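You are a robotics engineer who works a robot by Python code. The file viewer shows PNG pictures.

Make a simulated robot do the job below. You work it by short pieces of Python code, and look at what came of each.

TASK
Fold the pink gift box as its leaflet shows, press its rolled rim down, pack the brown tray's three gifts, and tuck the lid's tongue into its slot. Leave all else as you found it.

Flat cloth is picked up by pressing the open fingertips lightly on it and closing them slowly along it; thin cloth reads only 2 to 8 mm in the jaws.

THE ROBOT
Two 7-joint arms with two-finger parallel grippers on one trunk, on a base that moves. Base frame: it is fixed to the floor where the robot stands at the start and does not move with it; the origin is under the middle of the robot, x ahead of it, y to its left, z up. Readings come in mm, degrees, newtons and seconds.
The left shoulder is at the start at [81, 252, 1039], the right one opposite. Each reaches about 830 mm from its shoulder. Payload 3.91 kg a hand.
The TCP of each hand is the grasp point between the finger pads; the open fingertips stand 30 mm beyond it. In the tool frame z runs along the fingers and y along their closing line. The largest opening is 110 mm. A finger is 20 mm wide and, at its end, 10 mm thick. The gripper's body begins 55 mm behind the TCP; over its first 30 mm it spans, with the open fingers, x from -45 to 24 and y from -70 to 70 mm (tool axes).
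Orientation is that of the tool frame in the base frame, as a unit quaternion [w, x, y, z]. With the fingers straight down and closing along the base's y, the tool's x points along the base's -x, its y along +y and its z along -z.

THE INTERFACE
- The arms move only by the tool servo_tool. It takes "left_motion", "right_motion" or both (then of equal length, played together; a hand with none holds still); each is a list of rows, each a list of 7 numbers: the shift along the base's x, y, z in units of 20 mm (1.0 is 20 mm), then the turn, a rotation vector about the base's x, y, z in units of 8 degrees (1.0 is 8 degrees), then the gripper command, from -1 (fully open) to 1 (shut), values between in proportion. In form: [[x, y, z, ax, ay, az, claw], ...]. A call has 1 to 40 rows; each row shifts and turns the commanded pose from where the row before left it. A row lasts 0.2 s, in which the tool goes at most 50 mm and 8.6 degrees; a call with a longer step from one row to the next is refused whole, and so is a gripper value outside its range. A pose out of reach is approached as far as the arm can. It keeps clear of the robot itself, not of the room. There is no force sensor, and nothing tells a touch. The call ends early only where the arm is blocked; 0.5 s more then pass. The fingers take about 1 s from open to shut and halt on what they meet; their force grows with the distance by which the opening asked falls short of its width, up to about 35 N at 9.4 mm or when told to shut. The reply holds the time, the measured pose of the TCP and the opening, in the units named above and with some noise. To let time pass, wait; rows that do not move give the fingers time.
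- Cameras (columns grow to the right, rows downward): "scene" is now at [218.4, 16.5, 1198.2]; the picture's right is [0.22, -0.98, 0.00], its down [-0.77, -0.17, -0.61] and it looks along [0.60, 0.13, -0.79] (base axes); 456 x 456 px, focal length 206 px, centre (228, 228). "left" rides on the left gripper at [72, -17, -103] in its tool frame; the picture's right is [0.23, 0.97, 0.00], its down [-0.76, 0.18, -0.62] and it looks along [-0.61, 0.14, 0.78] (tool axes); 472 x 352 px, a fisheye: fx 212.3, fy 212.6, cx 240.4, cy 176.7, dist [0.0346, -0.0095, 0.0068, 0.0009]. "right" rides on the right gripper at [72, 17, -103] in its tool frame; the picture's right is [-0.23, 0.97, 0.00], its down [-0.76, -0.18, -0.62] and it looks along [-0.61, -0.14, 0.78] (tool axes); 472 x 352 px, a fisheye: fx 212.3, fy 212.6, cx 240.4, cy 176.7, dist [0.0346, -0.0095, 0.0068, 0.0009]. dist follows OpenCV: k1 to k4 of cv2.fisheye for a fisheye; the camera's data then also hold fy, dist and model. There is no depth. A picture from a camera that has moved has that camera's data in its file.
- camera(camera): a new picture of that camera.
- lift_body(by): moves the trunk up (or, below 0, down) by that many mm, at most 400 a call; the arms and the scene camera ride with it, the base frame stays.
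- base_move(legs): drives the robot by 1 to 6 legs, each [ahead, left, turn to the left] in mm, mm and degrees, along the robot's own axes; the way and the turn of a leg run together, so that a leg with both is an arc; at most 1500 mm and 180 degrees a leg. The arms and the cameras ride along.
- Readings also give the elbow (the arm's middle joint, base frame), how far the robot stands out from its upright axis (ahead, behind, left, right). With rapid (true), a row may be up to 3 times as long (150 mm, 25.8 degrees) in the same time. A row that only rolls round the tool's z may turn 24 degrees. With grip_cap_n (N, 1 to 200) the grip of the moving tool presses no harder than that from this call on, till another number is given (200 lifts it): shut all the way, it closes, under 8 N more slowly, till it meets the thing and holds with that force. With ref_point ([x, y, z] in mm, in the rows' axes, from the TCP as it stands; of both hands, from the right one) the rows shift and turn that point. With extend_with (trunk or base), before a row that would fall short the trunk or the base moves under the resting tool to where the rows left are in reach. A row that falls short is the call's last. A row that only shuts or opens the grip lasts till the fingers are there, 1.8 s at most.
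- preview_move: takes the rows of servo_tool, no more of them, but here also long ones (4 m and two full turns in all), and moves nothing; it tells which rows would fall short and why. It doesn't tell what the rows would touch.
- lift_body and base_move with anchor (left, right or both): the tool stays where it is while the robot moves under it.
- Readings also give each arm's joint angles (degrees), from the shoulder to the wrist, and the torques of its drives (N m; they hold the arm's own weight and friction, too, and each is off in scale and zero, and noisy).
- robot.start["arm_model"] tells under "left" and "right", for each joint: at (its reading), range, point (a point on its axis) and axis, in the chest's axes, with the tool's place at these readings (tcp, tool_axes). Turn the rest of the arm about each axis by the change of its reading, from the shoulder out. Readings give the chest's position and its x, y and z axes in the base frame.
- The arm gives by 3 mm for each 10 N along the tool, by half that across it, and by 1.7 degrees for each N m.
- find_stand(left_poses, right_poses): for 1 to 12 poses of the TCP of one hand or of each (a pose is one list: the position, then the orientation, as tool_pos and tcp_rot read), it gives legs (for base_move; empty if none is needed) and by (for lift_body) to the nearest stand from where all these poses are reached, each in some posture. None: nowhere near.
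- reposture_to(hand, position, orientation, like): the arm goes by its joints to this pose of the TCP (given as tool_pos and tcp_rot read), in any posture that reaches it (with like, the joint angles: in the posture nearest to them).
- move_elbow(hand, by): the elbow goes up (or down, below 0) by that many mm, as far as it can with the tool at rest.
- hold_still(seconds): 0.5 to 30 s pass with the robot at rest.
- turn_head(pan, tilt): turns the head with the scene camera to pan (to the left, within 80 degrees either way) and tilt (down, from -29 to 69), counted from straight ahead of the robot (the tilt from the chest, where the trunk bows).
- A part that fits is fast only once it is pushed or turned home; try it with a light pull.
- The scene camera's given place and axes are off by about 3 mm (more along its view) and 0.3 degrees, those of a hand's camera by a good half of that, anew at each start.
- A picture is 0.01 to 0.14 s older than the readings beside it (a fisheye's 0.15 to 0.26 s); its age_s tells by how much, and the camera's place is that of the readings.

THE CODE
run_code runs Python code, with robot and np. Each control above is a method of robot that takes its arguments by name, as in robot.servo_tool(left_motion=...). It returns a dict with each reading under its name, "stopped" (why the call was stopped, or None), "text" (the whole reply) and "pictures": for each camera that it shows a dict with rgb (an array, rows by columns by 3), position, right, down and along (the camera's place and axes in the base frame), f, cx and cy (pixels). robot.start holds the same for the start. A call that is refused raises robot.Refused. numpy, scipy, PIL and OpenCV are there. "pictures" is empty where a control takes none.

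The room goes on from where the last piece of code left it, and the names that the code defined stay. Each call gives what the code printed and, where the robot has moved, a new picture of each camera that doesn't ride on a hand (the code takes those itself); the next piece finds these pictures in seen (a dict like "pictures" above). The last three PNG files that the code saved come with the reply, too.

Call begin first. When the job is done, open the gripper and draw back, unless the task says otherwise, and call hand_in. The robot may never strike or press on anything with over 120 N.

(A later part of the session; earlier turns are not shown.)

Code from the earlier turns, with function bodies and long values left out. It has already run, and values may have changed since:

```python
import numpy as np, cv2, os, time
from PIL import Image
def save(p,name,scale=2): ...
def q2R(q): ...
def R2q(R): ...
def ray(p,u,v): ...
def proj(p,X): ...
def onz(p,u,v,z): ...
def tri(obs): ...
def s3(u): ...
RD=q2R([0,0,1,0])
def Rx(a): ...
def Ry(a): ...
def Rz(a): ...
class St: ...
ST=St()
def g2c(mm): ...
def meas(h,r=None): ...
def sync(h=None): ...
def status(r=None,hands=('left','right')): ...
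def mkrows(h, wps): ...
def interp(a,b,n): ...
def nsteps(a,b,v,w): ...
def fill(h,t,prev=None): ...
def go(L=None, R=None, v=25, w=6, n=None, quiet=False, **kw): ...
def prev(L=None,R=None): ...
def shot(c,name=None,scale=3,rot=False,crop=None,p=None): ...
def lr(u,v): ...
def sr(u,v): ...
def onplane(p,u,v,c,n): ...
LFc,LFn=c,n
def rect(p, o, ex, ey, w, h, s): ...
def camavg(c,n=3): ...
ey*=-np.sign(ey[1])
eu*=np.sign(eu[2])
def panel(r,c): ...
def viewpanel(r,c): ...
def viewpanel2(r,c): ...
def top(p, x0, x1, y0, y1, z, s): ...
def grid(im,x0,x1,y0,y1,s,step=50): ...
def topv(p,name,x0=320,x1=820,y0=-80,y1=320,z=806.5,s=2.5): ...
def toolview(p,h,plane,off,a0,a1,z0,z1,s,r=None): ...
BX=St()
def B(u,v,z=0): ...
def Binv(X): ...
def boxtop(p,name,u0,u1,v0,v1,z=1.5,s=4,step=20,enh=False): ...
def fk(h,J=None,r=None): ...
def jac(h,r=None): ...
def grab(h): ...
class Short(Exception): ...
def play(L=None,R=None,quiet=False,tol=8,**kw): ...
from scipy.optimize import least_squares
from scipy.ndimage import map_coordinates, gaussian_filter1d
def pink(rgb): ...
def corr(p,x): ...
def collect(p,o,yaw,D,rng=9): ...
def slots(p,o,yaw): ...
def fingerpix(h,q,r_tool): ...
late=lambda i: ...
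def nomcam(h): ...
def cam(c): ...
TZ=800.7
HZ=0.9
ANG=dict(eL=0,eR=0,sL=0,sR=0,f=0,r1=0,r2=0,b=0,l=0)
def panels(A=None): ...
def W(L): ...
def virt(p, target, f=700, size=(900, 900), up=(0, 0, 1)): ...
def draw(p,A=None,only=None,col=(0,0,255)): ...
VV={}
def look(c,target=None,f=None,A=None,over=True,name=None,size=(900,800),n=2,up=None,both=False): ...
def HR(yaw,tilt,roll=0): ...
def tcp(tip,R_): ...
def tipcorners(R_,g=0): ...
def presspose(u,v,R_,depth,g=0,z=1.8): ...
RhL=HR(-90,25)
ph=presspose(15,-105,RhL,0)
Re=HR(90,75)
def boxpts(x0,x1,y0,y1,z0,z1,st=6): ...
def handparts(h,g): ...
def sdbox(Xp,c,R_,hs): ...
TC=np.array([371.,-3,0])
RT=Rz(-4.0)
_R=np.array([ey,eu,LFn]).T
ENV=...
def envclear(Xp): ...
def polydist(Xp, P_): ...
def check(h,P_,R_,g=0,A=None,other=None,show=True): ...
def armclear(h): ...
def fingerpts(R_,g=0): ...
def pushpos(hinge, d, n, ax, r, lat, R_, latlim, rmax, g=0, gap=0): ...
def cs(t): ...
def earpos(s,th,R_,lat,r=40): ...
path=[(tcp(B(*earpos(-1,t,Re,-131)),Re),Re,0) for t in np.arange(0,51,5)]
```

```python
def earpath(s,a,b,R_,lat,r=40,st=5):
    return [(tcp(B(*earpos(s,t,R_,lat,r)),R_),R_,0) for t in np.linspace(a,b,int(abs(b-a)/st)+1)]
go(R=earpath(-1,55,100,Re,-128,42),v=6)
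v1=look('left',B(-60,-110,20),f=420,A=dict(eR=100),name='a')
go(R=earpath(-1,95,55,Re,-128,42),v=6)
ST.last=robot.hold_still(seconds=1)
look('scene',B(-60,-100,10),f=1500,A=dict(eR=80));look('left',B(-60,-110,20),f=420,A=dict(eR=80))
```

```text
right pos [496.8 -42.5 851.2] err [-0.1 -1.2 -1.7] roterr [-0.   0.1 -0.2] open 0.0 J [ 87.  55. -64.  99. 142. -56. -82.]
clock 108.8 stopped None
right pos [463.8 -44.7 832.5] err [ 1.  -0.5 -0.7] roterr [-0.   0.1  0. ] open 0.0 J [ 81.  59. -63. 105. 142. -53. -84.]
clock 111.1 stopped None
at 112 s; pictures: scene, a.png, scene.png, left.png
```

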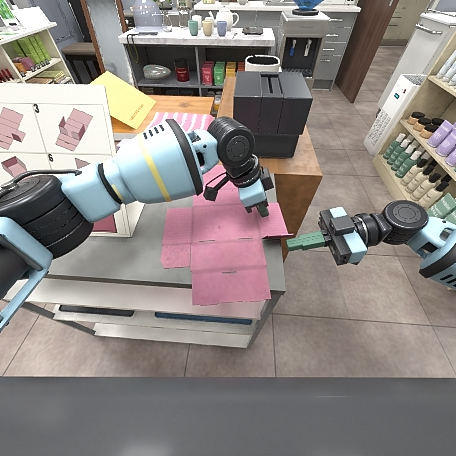

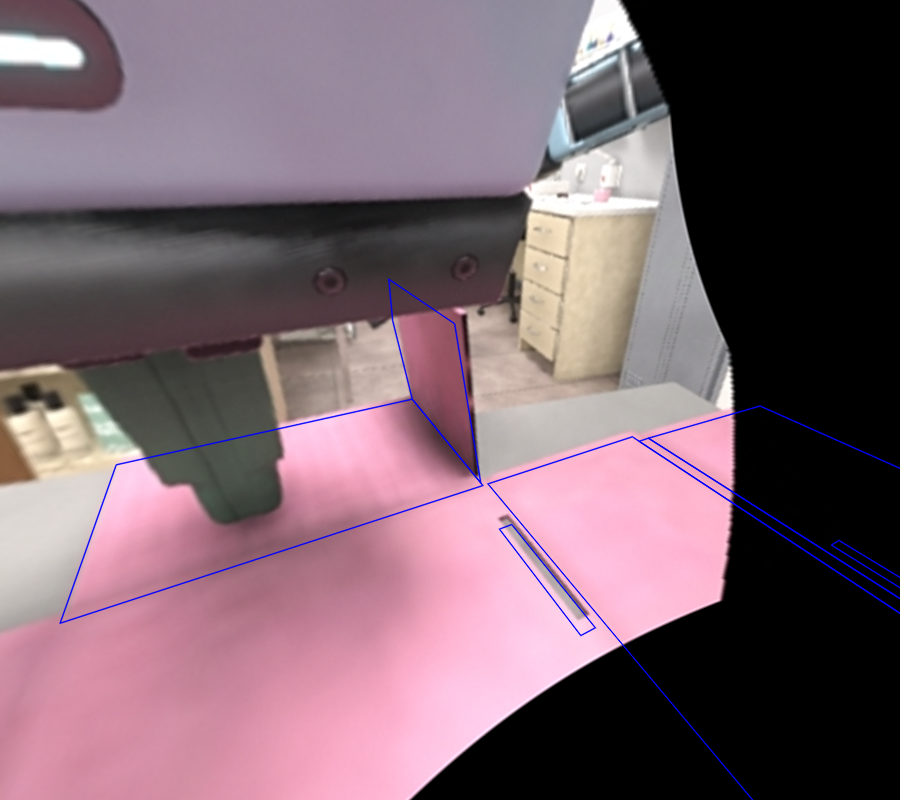

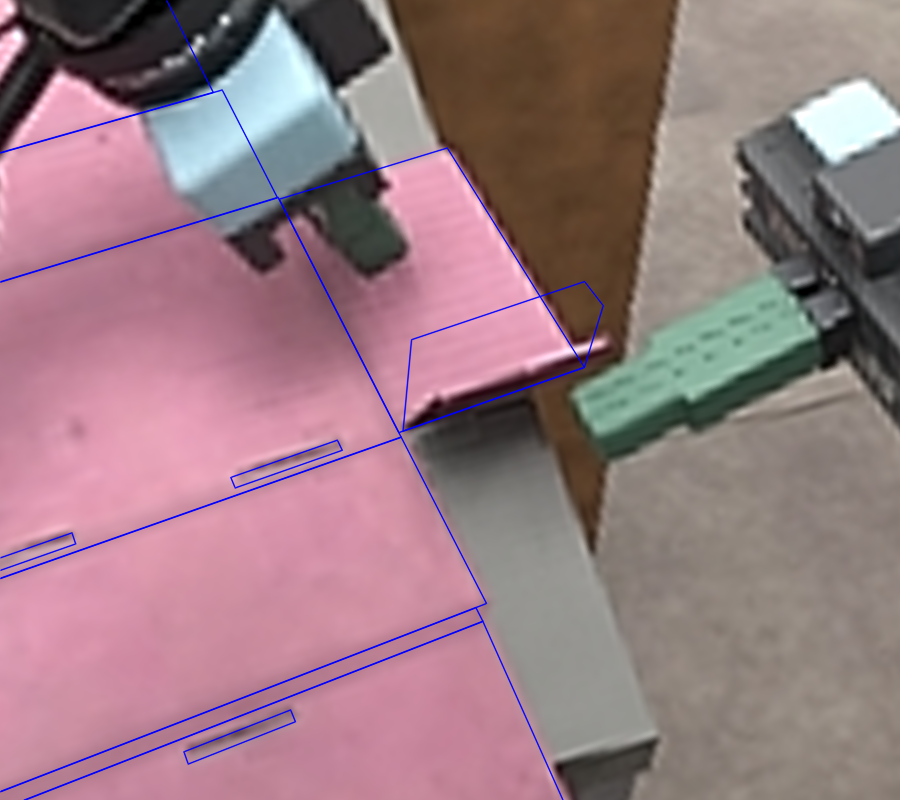

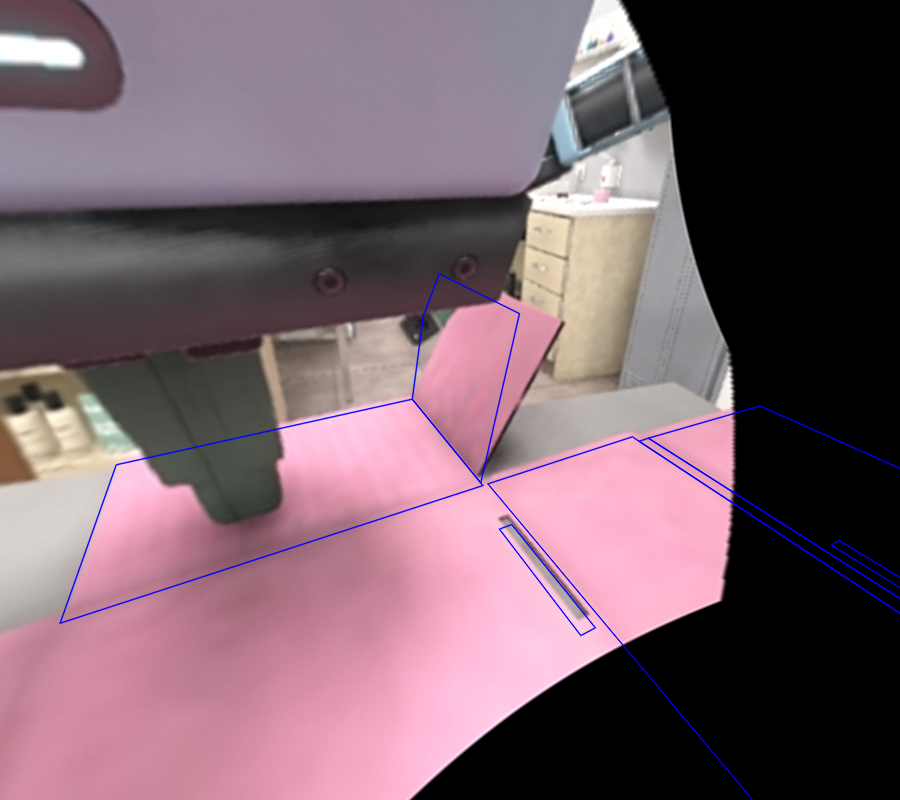

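```python
def fitang(v,pan,idx,uv,key,A=None,rng=(-20,200)):
    ts=np.arange(rng[0],rng[1],0.25)
    e=[np.linalg.norm(proj(v,W(panels(dict(A or {},**{key:t}))[pan][idx]))-uv) for t in ts]
    i=int(np.argmin(e)); return float(ts[i]),round(float(e[i]),1)
print('held',fitang(VV['a'],'eR',4,(465,314),'eR'),'free',fitang(VV['left'],'eR',4,(562,322),'eR'),fitang(VV['scene'],'eR',4,(433,403),'eR'))
check('right',*earpath(-1,128,128,Re,-128,44)[0],A=dict(eR=128),other=tuple(ST.cmd['left']))
go(R=earpath(-1,60,128,Re,-128,44),v=6)
v1=look('left',B(-60,-110,20),f=420,A=dict(eR=124),name='a')
go(R=earpath(-1,123,63,Re,-128,44),v=6)
ST.last=robot.hold_still(seconds=1)
look('scene',B(-60,-100,10),f=1500,A=dict(eR=88));look('left',B(-60,-110,20),f=420,A=dict(eR=88))
```

```text
held (96.5, 5.6) free (63.75, 1.0) (60.25, 4.5)
tip:table 35.0 [('eR', 0.0)] | fing:table 50.4 [('eR', 12.9)] | body:table 86.0 [] | cam:table 136.0 [] | wrist:table 144.8 [] | other 44.9
right pos [518.  -41.  853.1] err [ 0.8 -1.4 -0. ] roterr [-0.   0.2 -0.1] open 0.0 J [ 88.  52. -63.  94. 142. -59. -82.]
clock 115.3 stopped None
right pos [466.3 -44.9 840.4] err [-0.4 -1.  -0.4] roterr [-0.   0.1 -0.2] open 0.0 J [ 83.  59. -63. 105. 142. -53. -83.]
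clock 118.1 stopped None
at 119 s; pictures: scene, a.png, scene.png, left.png
```

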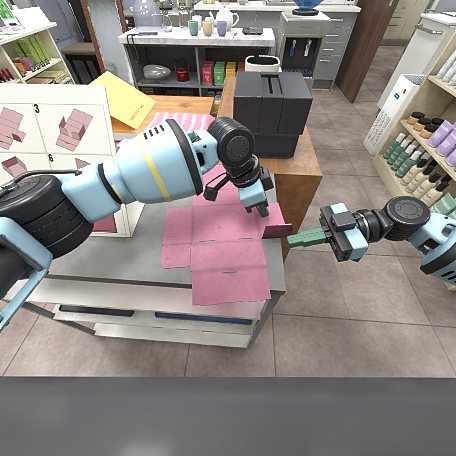

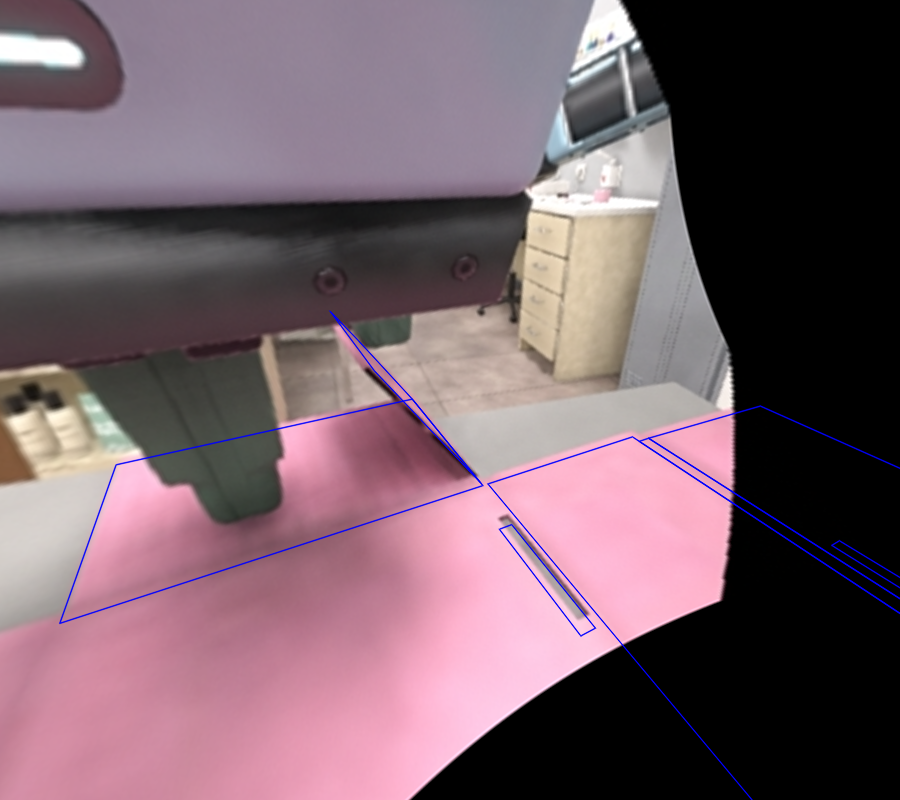

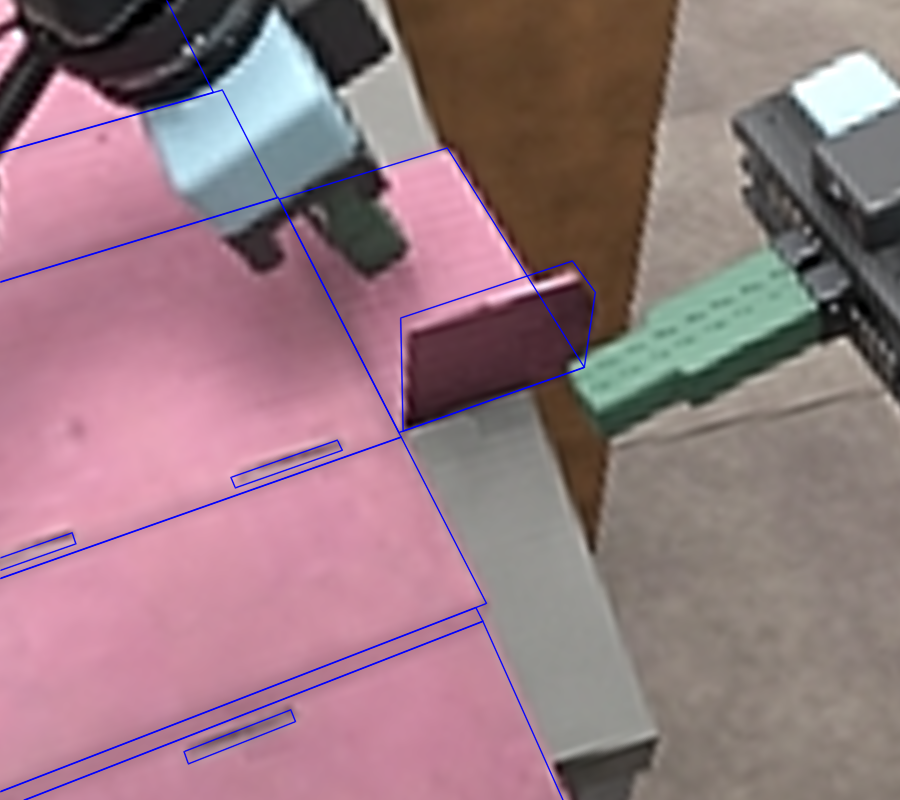

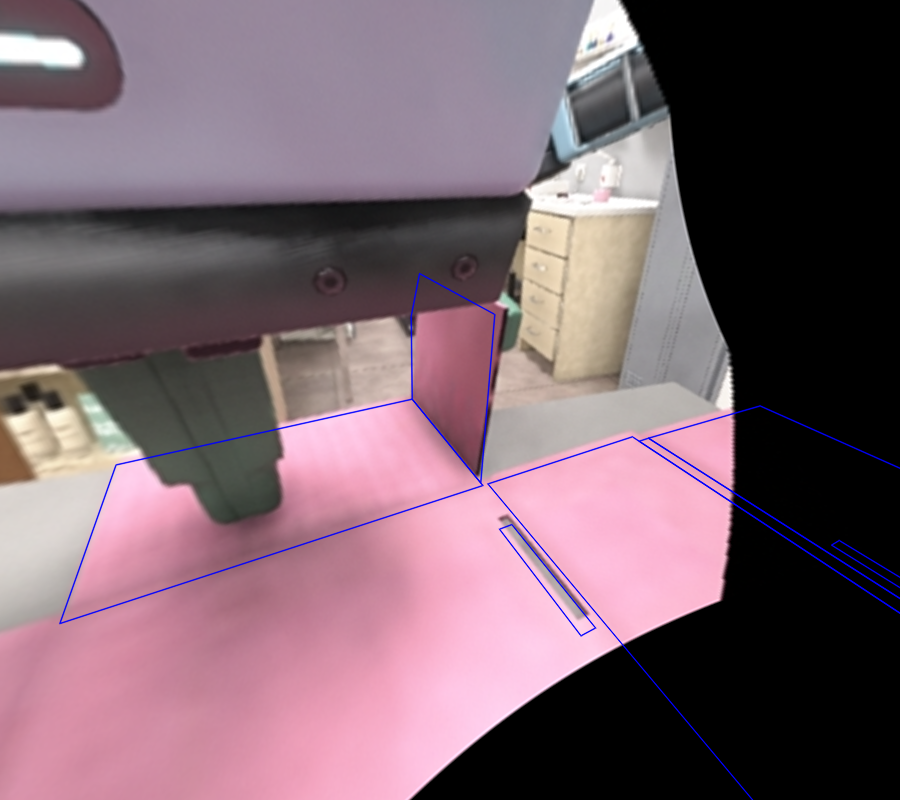

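```python
print('before',fitang(VV['left'],'eR',4,(506,309),'eR'),fitang(VV['scene'],'eR',4,(409,326),'eR'))
go(R=earpath(-1,68,126,Re,-128,44),v=6)
ST.last=robot.hold_still(seconds=20)
go(R=earpath(-1,121,63,Re,-128,44),v=6)
ST.last=robot.hold_still(seconds=1)
look('left',B(-60,-110,20),f=420,A=dict(eR=88),name='a')
ST.last=robot.hold_still(seconds=15)
look('scene',B(-60,-100,10),f=1500,A=dict(eR=88));look('left',B(-60,-110,20),f=420,A=dict(eR=88))
```

```text
before (84.25, 4.0) (84.0, 3.9)
right pos [514.9 -41.6 852.1] err [-0.8 -1.9 -1.5] roterr [0.  0.2 0.1] open 0.0 J [ 88.  52. -64.  94. 142. -58. -82.]
clock 121.9 stopped None
right pos [466.1 -45.  840.8] err [-0.6 -1.1  0. ] roterr [-0.   0.1  0. ] open 0.0 J [ 82.  58. -62. 105. 142. -53. -83.]
clock 144.7 stopped None
at 161 s; pictures: scene, a.png, scene.png, left.png
```

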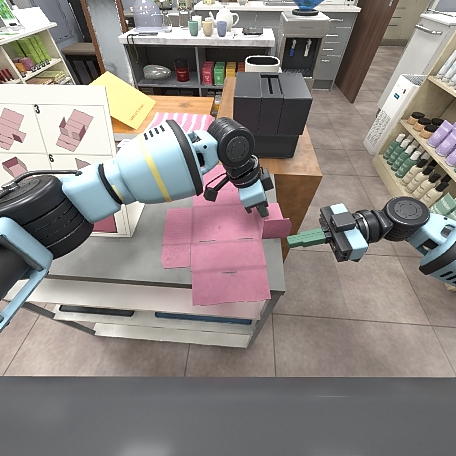

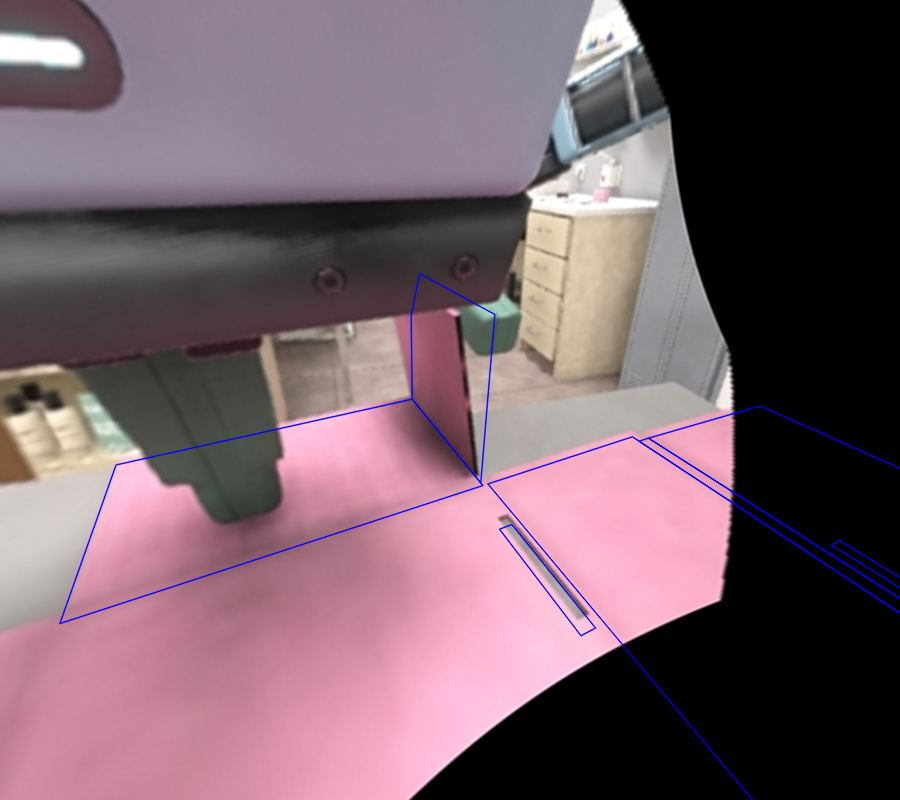

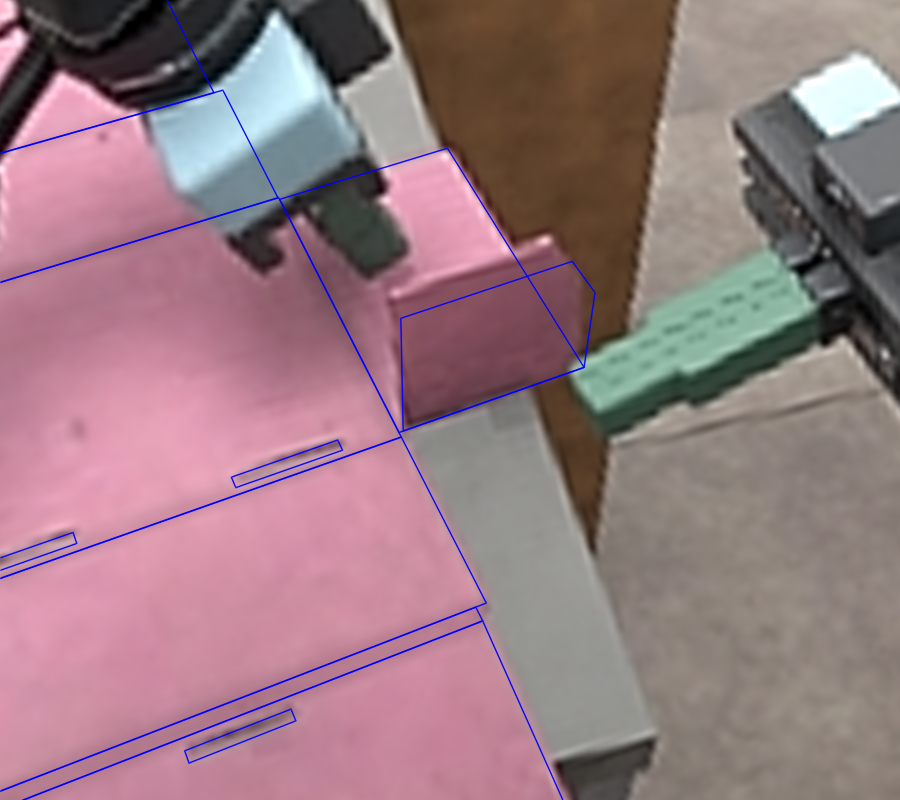

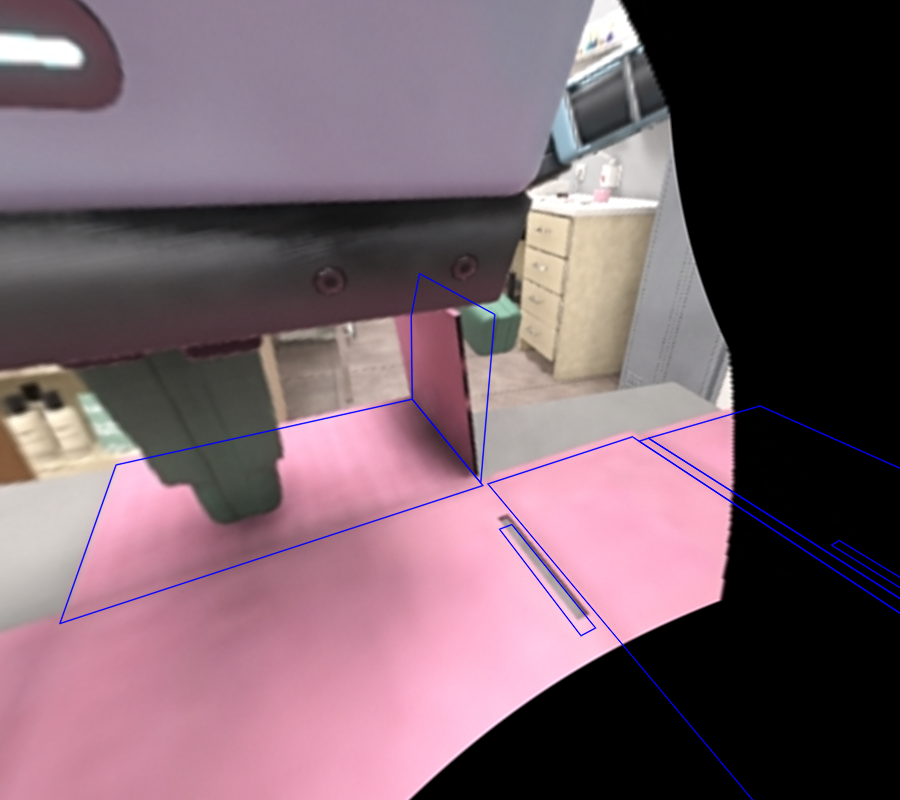

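```python
def earback(s,th,R_,lat,r=40):
    c,sn=cs(th)
    return (tcp(B(*pushpos([-59,0,HZ],[-c,0,sn],[-sn,0,-c],[0,1,0],r,lat,R_,sorted([s*83.5,s*149.8]),59.7)),R_),R_,0)
P0=earback(-1,110,Re,-128,40)
check('right',*P0,A=dict(eR=98),other=tuple(ST.cmd['left']))
out=-Rz(BX.yaw)[:,1]*40
go(R=[(ST.cmd['right'][0]+out,),(P0[0]+out,),P0],v=14)
go(R=[earback(-1,t,Re,-128,40) for t in range(105,64,-5)],v=6)
look('left',B(-60,-110,20),f=420,A=dict(eR=65),name='a')
go(R=[earback(-1,t,Re,-128,40) for t in range(70,111,5)],v=8)
look('left',B(-60,-110,20),f=420,A=dict(eR=88))
```

```text
tip:table 23.4 [('eR', 10.9), ('sR', 21.6)] | fing:table 39.8 [('eR', 10.5)] | body:table 79.0 [] | cam:table 133.3 [] | wrist:table 138.8 [] | other 33.5
right pos [530.4 -38.8 840.5] err [ 0.2 -0.3 -1. ] roterr [ 0.   0.2 -0. ] open 0.0 J [ 87.  49. -63.  90. 141. -60. -83.]
clock 163.2 stopped None
right pos [497.6 -41.3 850.6] err [-0. -0. -1.] roterr [ 0.   0.2 -0. ] open 0.0 J [ 86.  54. -63.  99. 142. -56. -82.]
clock 165.5 stopped None
right pos [531.  -39.4 841.2] err [ 0.8 -0.9 -0.3] roterr [-0.1  0.  -0.1] open 0.0 J [ 87.  49. -62.  90. 141. -60. -83.]
clock 167.6 stopped None
at 168 s; pictures: scene, a.png, left.png
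```

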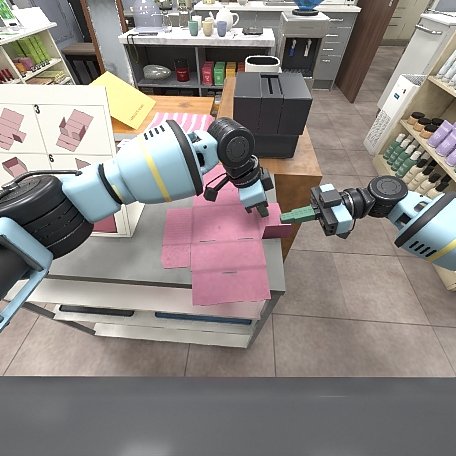

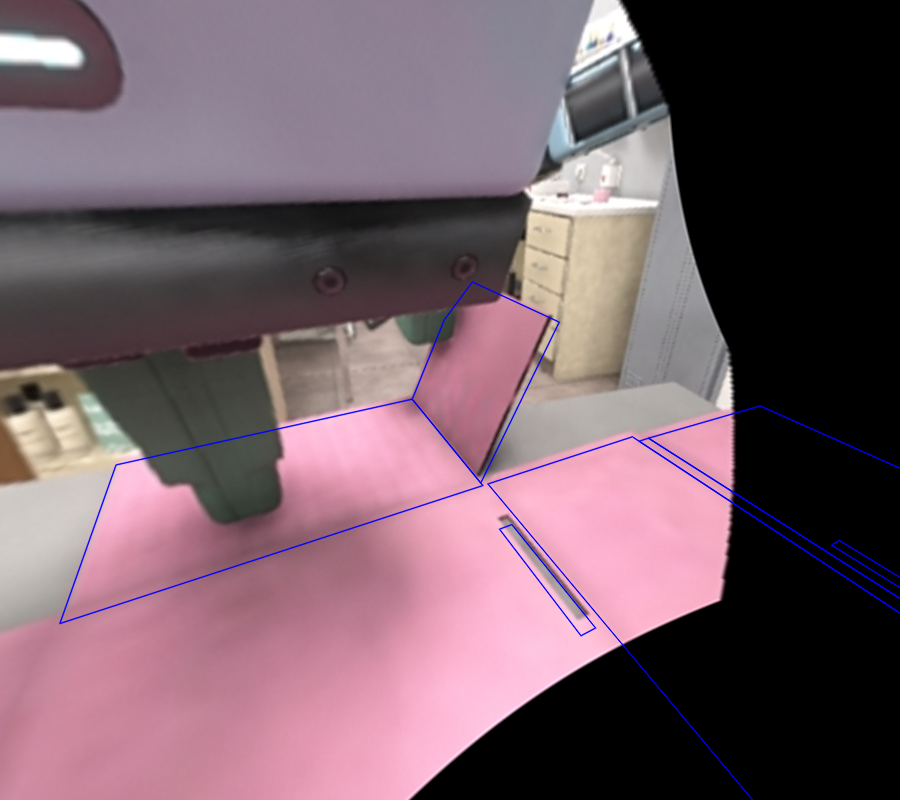

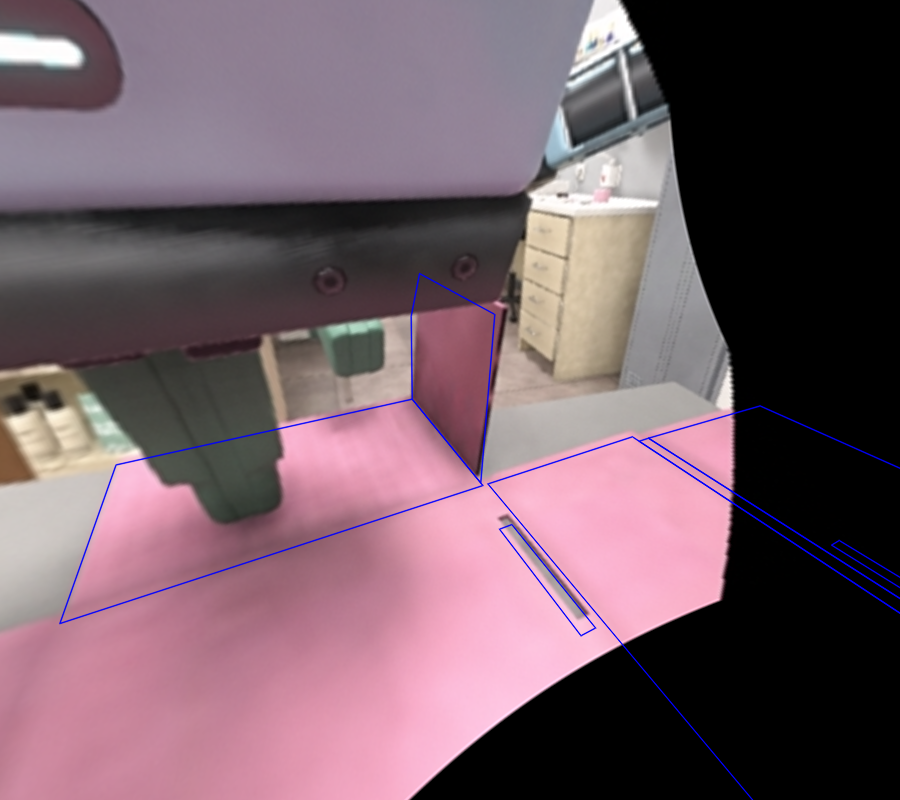

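```python
ANG['eR']=85
go(R=[(ST.cmd['right'][0]+out*1.5,),([430,-200,930],Rz(60)@Ry(-30)@RD,110)],quiet=True)
go(L=(ph+[0,0,50],),v=10,quiet=True)
Rd=HR(0,0)
check('left',presspose(5,0,Rd,0,110),Rd,110)
go(L=[(B(10,0,90),Rd,0),(B(5,0,45),Rd,110)])
# look behind with right camera
Rb_=Rz(-150)@Ry(-25)@RD
prev(R=[([330,-330,930],Rz(0)@RD),([200,-420,900],Rz(-90)@RD),([100,-450,880],Rb_)])
look('left',B(-20,0,0),f=300)
```

```text
tip:table 1.8 [('base', -0.0), ('sR', 16.1)] | fing:table 31.8 [('base', 30.0)] | body:table 86.8 [] | cam:table 128.8 [] | wrist:table 141.8 []
left pos [550.1 119.8 846.1] err [-2.2 -1.1  0.4] roterr [-0.2 -0.  -0.1] open 96.4 J [118.  11. -84.  80.  84. -94.  74.]
clock 176.4 stopped None
every row is in reach
at 176 s; pictures: scene, left.png
```

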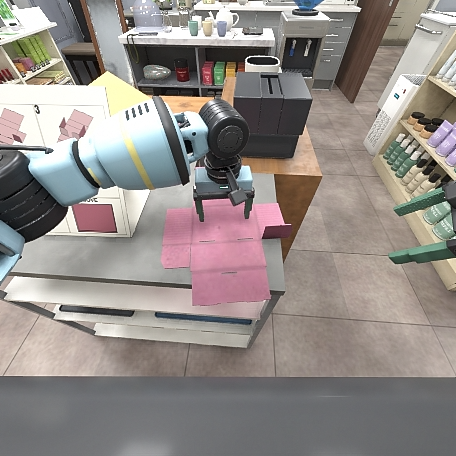

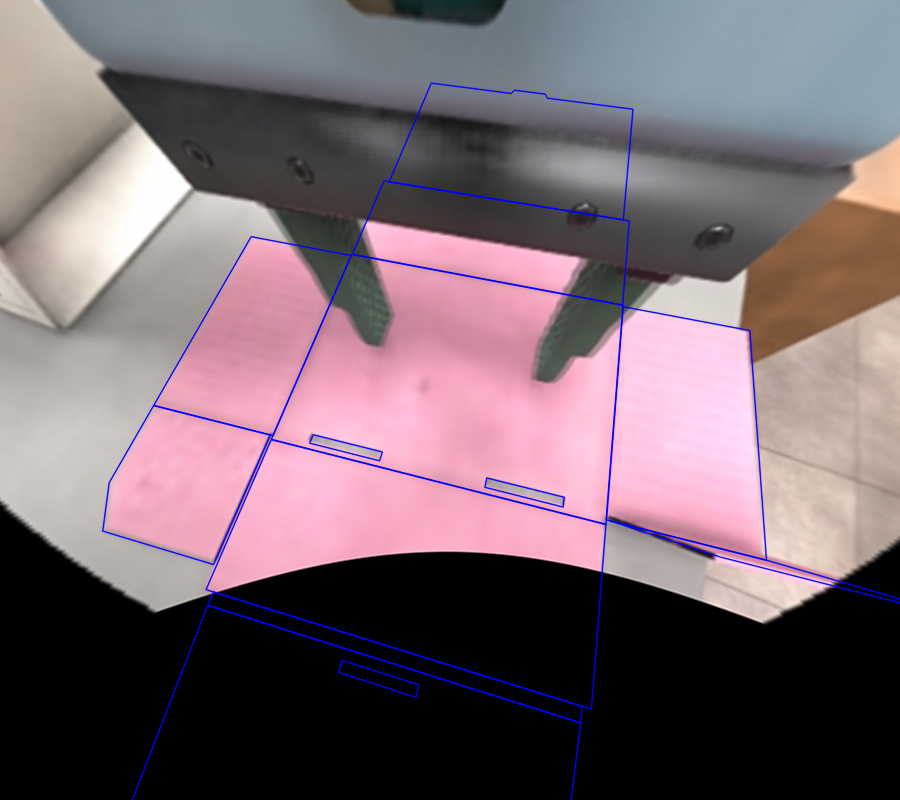

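```python
def slide(h,o_new,yaw_new,v=8,w=2.0):
    # the hand presses on the blank; carry the box frame to the new place
    P_,R_,g=ST.cmd[h]; loc=Binv(P_); o0=BX.o.copy(); y0=BX.yaw
    o_new=np.array([o_new[0],o_new[1],TZ]); n=int(max(np.linalg.norm(o_new-o0)/v,abs(yaw_new-y0)/w))+1
    W_=[(o0+(o_new-o0)*t+Rz(y0+(yaw_new-y0)*t)@loc,Rz((yaw_new-y0)*t)@R_,g) for t in np.arange(1,n+1)/n]
    play(**{h[0].upper():W_}); BX.o=o_new; BX.yaw=yaw_new
go(L=(presspose(5,0,Rd,-4,110),Rd,110),quiet=True); go(L=(presspose(5,0,Rd,3.2,110),Rd,110),v=3)
slide('left',(463,99),26)
go(L=(ST.cmd['left'][0]+[0,0,25],),v=8)
look('left',B(-20,0,0),f=300)
go(R=[([330,-330,930],Rz(0)@RD),([200,-420,900],Rz(-90)@RD),([100,-450,880],Rb_)],v=35,w=8)
ST.last=robot.hold_still(seconds=0.5); shot('right',rot=True,scale=2)
look('scene',f=900)
```

```text
left pos [551.3 120.6 831.7] err [-1.  -0.3  2.4] roterr [0.1 0.1 0.1] open 109.7 J [118.  11. -85.  80.  84. -93.  73.]
clock 178.0 stopped None
left pos [466.4 101.2 831.3] err [-1.1  0.   2. ] roterr [ 0.1 -0.1 -0.2] open 109.7 J [117.  12. -85.  98.  84. -94. 111.]
clock 180.7 stopped None
left pos [465.7 101.5 854.3] err [-1.8  0.3 -0. ] roterr [ 0.  -0.1 -0.3] open 109.8 J [119.  12. -83.  98.  86. -96. 111.]
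clock 181.9 stopped None
right pos [  99.4 -451.5  879.6] err [-0.6 -1.5 -0.4] roterr [-0.2 -0.3 -0. ] open 109.8 J [ 99. 138. -79. 139.  86. -94. 153.]
clock 188.4 stopped None
at 189 s; pictures: scene, left.png, right.png, scene.png
```

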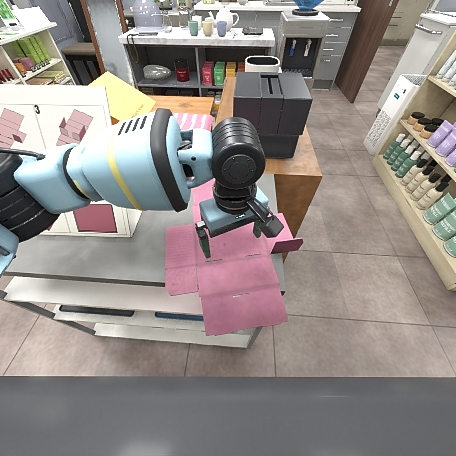

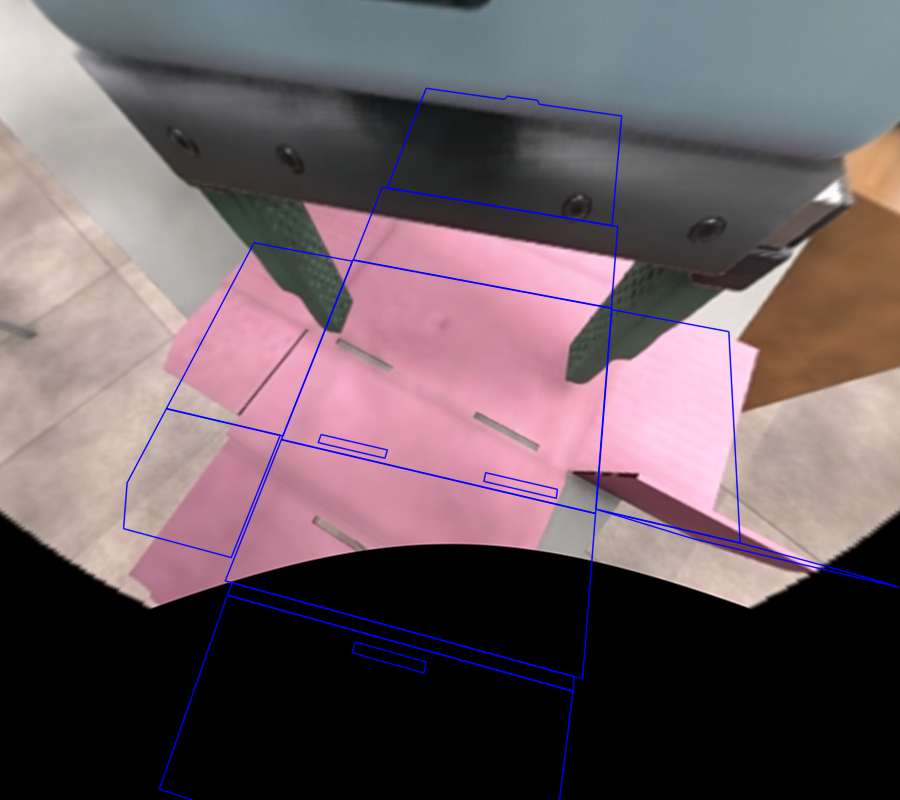

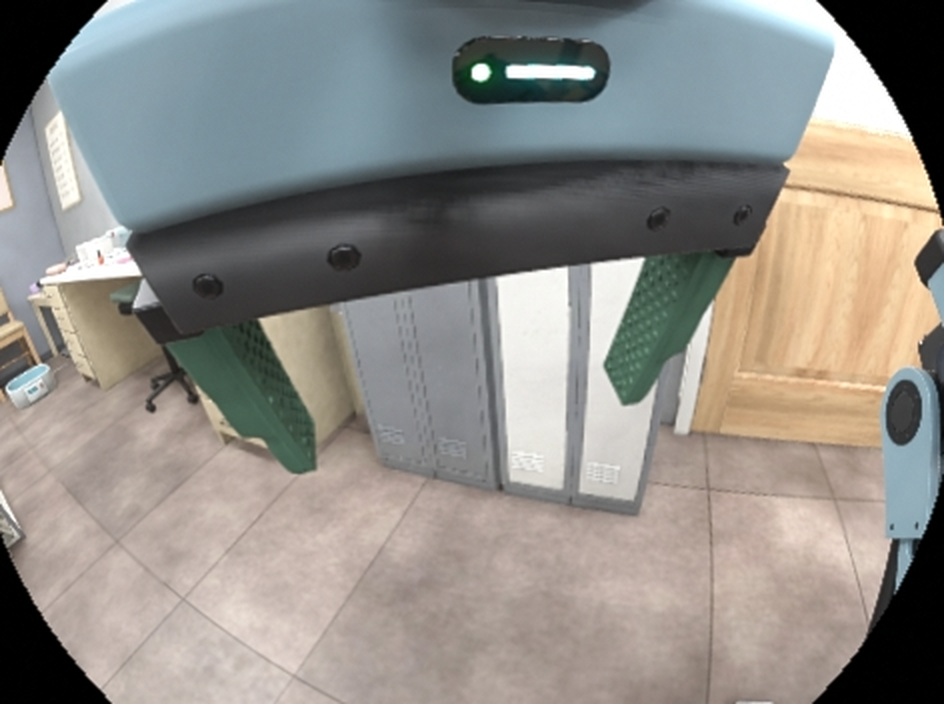

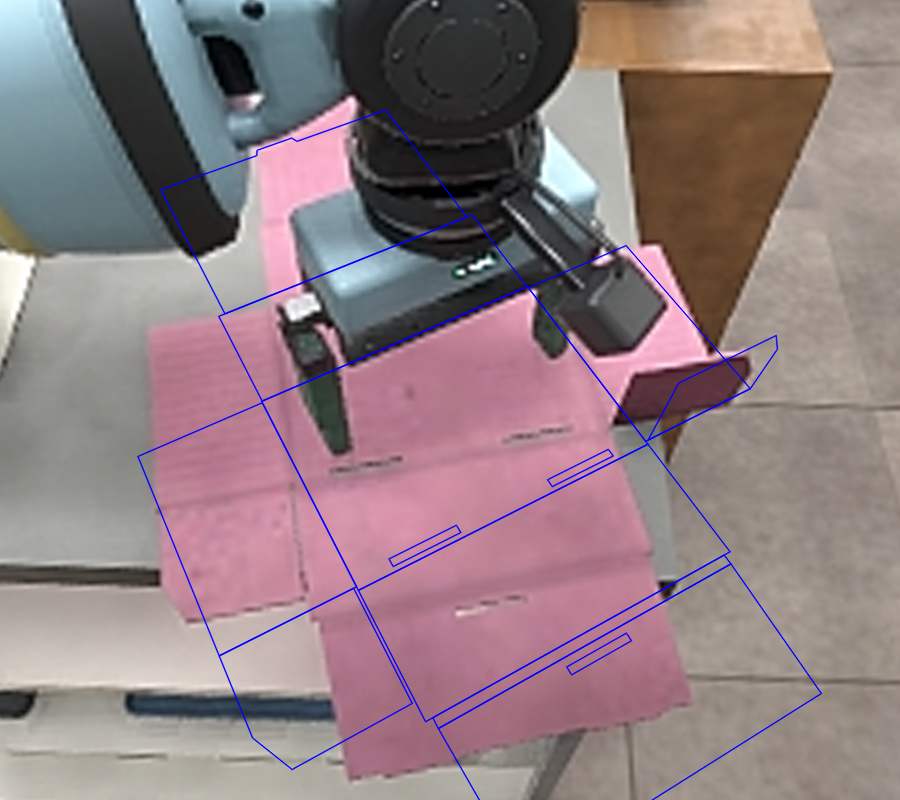

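```python
def pose_from(obs):
    # obs: (view, (u,v) pixel, box point)
    def res(x): 
        return np.concatenate([(proj(v,np.array([x[0],x[1],TZ])+Rz(x[2])@np.array(L,float))-uv) for v,uv,L in obs])
    s=least_squares(res,[BX.o[0],BX.o[1],BX.yaw]); BX.o=np.array([s.x[0],s.x[1],TZ]); BX.yaw=float(s.x[2]); print('pose',s.x,'res',s.fun)
SL=(-56,44.2,1.5);SR=(-56,-44.2,1.5)
pose_from([(VV['left'],(364,355),SL),(VV['left'],(506,431),SR)])
def edgeobs(p,keys,A=None,rng=5,st=8,skip=None):
    # pink/non-pink borders near the model's edges
    im=pink(p['rgb']); g=p['rgb'].astype(np.float32).mean(-1); out=[]; PN=panels(A)
    for k,idx in keys:
        P_=PN[k]; c=P_.mean(0)
        for i in idx:
            a,b=P_[i],P_[(i+1)%len(P_)]; L=np.linalg.norm(b-a); e=(b-a)/L
            nrm=(a+b)/2-c; nrm-=e*(nrm@e); nrm/=np.linalg.norm(nrm)
            for t in np.arange(5,L-4,st):
                d=np.arange(-rng,rng+.01,0.25); uv=proj(p,W(a+e*t+d[:,None]*nrm))
                if uv.min()<3 or (uv[:,0]>im.shape[1]-4).any() or (uv[:,1]>im.shape[0]-4).any(): continue
                f=map_coordinates(im,uv.T[::-1],order=1); gg=map_coordinates(g,uv.T[::-1],order=1)
                hi=f[:5].mean(); lo=f[-5:].mean()
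                if hi<0.1 or lo>0.05 or gg[-6:].min()<95 or hi-lo<0.08: continue
                j=np.argmax(f<(hi+lo)/2)
                if j<1: continue
                w=((hi+lo)/2-f[j-1])/(f[j]-f[j-1]); out.append((p,k,i,uv[j-1]*(1-w)+uv[j]*w))
    return out
def refine(views,keys,free=(),pose=True,its=2,rng=6):
    for it in range(its):
        obs=sum([edgeobs(p,keys,rng=rng) for p in views],[])
        rays=[(np.array(p['position']),ray(p,*uv),k,i,0.5 if p['f']<207 else 1) for p,k,i,uv in obs]
        def res(x):
            A=dict(zip(free,x[3:])); PN=panels(A); o=np.array([x[0],x[1],TZ]); Rb=Rz(x[2]); r=[]
            for c,d,k,i,w in rays:
                a=o+Rb@PN[k][i]; b=o+Rb@PN[k][(i+1)%len(PN[k])]; n=np.cross(b-a,d); r.append(w*(c-a)@n/np.linalg.norm(n))
            wp=0.02 if pose else 100
            return np.r_[r,wp*(x[:3]-x0[:3]),0.02*(x[3:]-x0[3:])]
        x0=np.r_[BX.o[:2],BX.yaw,[ANG[k] for k in free]]
        s=least_squares(res,x0,loss='soft_l1',f_scale=0.7)
        BX.o=np.array([s.x[0],s.x[1],TZ]); BX.yaw=float(s.x[2])
        for k,v_ in zip(free,s.x[3:]): ANG[k]=float(v_)
    print('refined',s.x,'n',len(rays),'rms',round(float(np.sqrt(np.mean(s.fun**2))),2))
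FLAT=[('sL',[1,2]),('eL',[1,2,3]),('sR',[1,2]),('b',[0,2]),('l',[0,1,5,6]),('f',[0,2]),('r2',[0,1,2])]
go(R=[([200,-420,900],Rz(-90)@RD),([330,-330,930],RD),([400,-200,950],Rz(40)@RD)],L=([420,220,950],Rz(10)@RD),v=35,w=8)
ps=camavg('scene'); refine([ps,VV['left_raw']],FLAT,free=('sR','f'))
look('scene',f=900)
```

```text
pose [497.5 109.9   9.6] res [ 1.5  1.  -1.4 -0.7]
left pos [418.2 220.8 949.2] err [-1.8  0.8 -0.8] roterr [-0.3 -0.3 -0.1] open 109.8 J [ 128.   33.  -77.  119.  101. -102.   97.]
right pos [ 401.5 -200.1  948.5] err [ 1.5 -0.1 -1.5] roterr [-0.1  0.1  0.1] open 109.8 J [ 114.   66.  -59.  127.  100. -110.   21.]
clock 194.5 stopped None
refined [497.8 108.4   9.4   0.3   2.4] n 153 rms 0.63
at 194 s; pictures: scene, scene.png
```

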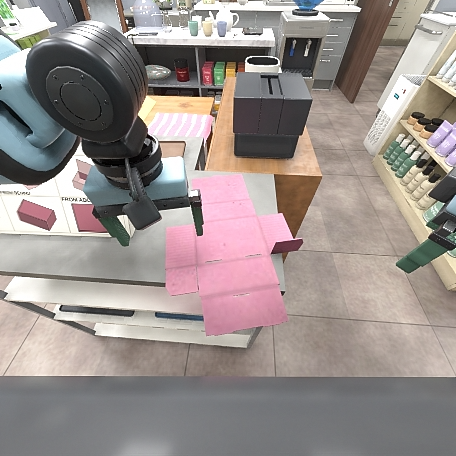

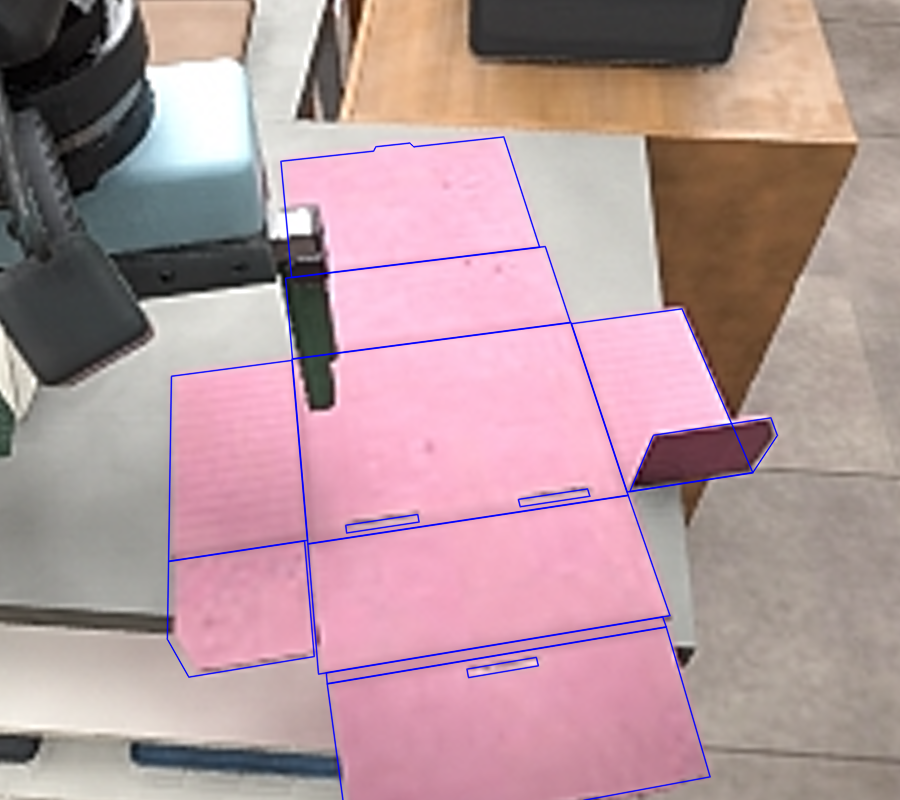

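```python
def grip(h,g,wait=2):
    c=ST.cmd[h]; return play(**{h[0].upper():[(c[0],c[1],g)]*wait},quiet=True)
Rp=Rz(BX.yaw)@Ry(-5)@Rz(90)@RD
tip=B(-59-28*np.cos(np.radians(85)),-112,29)
check('right',tcp(tip,Rp),Rp,30)
prev(R=[(tcp(tip+[0,0,70],Rp),Rp),(tcp(tip,Rp),Rp),(tcp(tip+[-5,-25,0],Rp),Rz(17)@Rp)])
go(L=([400,330,950],Rz(-30)@RD),R=(tcp(tip-Rp[:,2]*70,Rp),Rp,30))
go(R=(tcp(tip,Rp),Rp,30),v=12)
look('right',B(-60,-110,30),f=350)
grip('right',0); print(meas('right'))
slide('right',(463,99),26,v=6,w=2)
grip('right',30); go(R=(ST.cmd['right'][0]+[0,0,70],),v=14)
ps=camavg('scene'); refine([ps],FLAT,free=('sR','f'))
look('scene',f=900)
```

```text
tip:table 26.8 [('eR', 14.1), ('sR', 28.3)] | fing:table 56.4 [('eR', 14.1)] | body:table 107.7 [] | cam:table 170.5 [] | wrist:table 165.3 []
every row is in reach
left pos [399.1 330.  949.5] err [-0.9  0.  -0.5] roterr [-0.2  0.1 -0. ] open 109.8 J [ 127.   53.  -73.  128.  104. -104.   46.]
right pos [446.7 -15.7 927.6] err [-0.1 -2.2 -1.7] roterr [ 0.1 -0.   0. ] open 30.0 J [ 124.   35.  -75.  118.   92. -102.  -17.]
clock 197.0 stopped None
right pos [454.2 -13.7 859. ] err [ 1.4 -1.2 -0.6] roterr [-0.1 -0.   0. ] open 30.0 J [117.  36. -80. 119.  83. -96. -18.]
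clock 198.6 stopped None
(array([454.2, -13.7, 858.8]), array([[ 0.2, -1. ,  0.1],
       [-1. , -0.2,  0. ],
       [-0. , -0.1, -1. ]]), 1.2)
right pos [455.5 -32.  858.3] err [ 1.  -2.3 -1.3] roterr [-0.1  0.2 -0.1] open 1.2 J [116.  40. -80. 119.  84. -95. -37.]
clock 201.9 stopped None
right pos [454.9 -30.5 928.5] err [ 0.4 -0.8 -1.1] roterr [-0.1  0.2 -0.1] open 30.0 J [ 124.   38.  -75.  117.   93. -100.  -37.]
clock 204.0 stopped None
refined [463.3  97.2  26.2   0.7   0.2] n 133 rms 0.32
at 204 s; pictures: scene, right.png, scene.png
```

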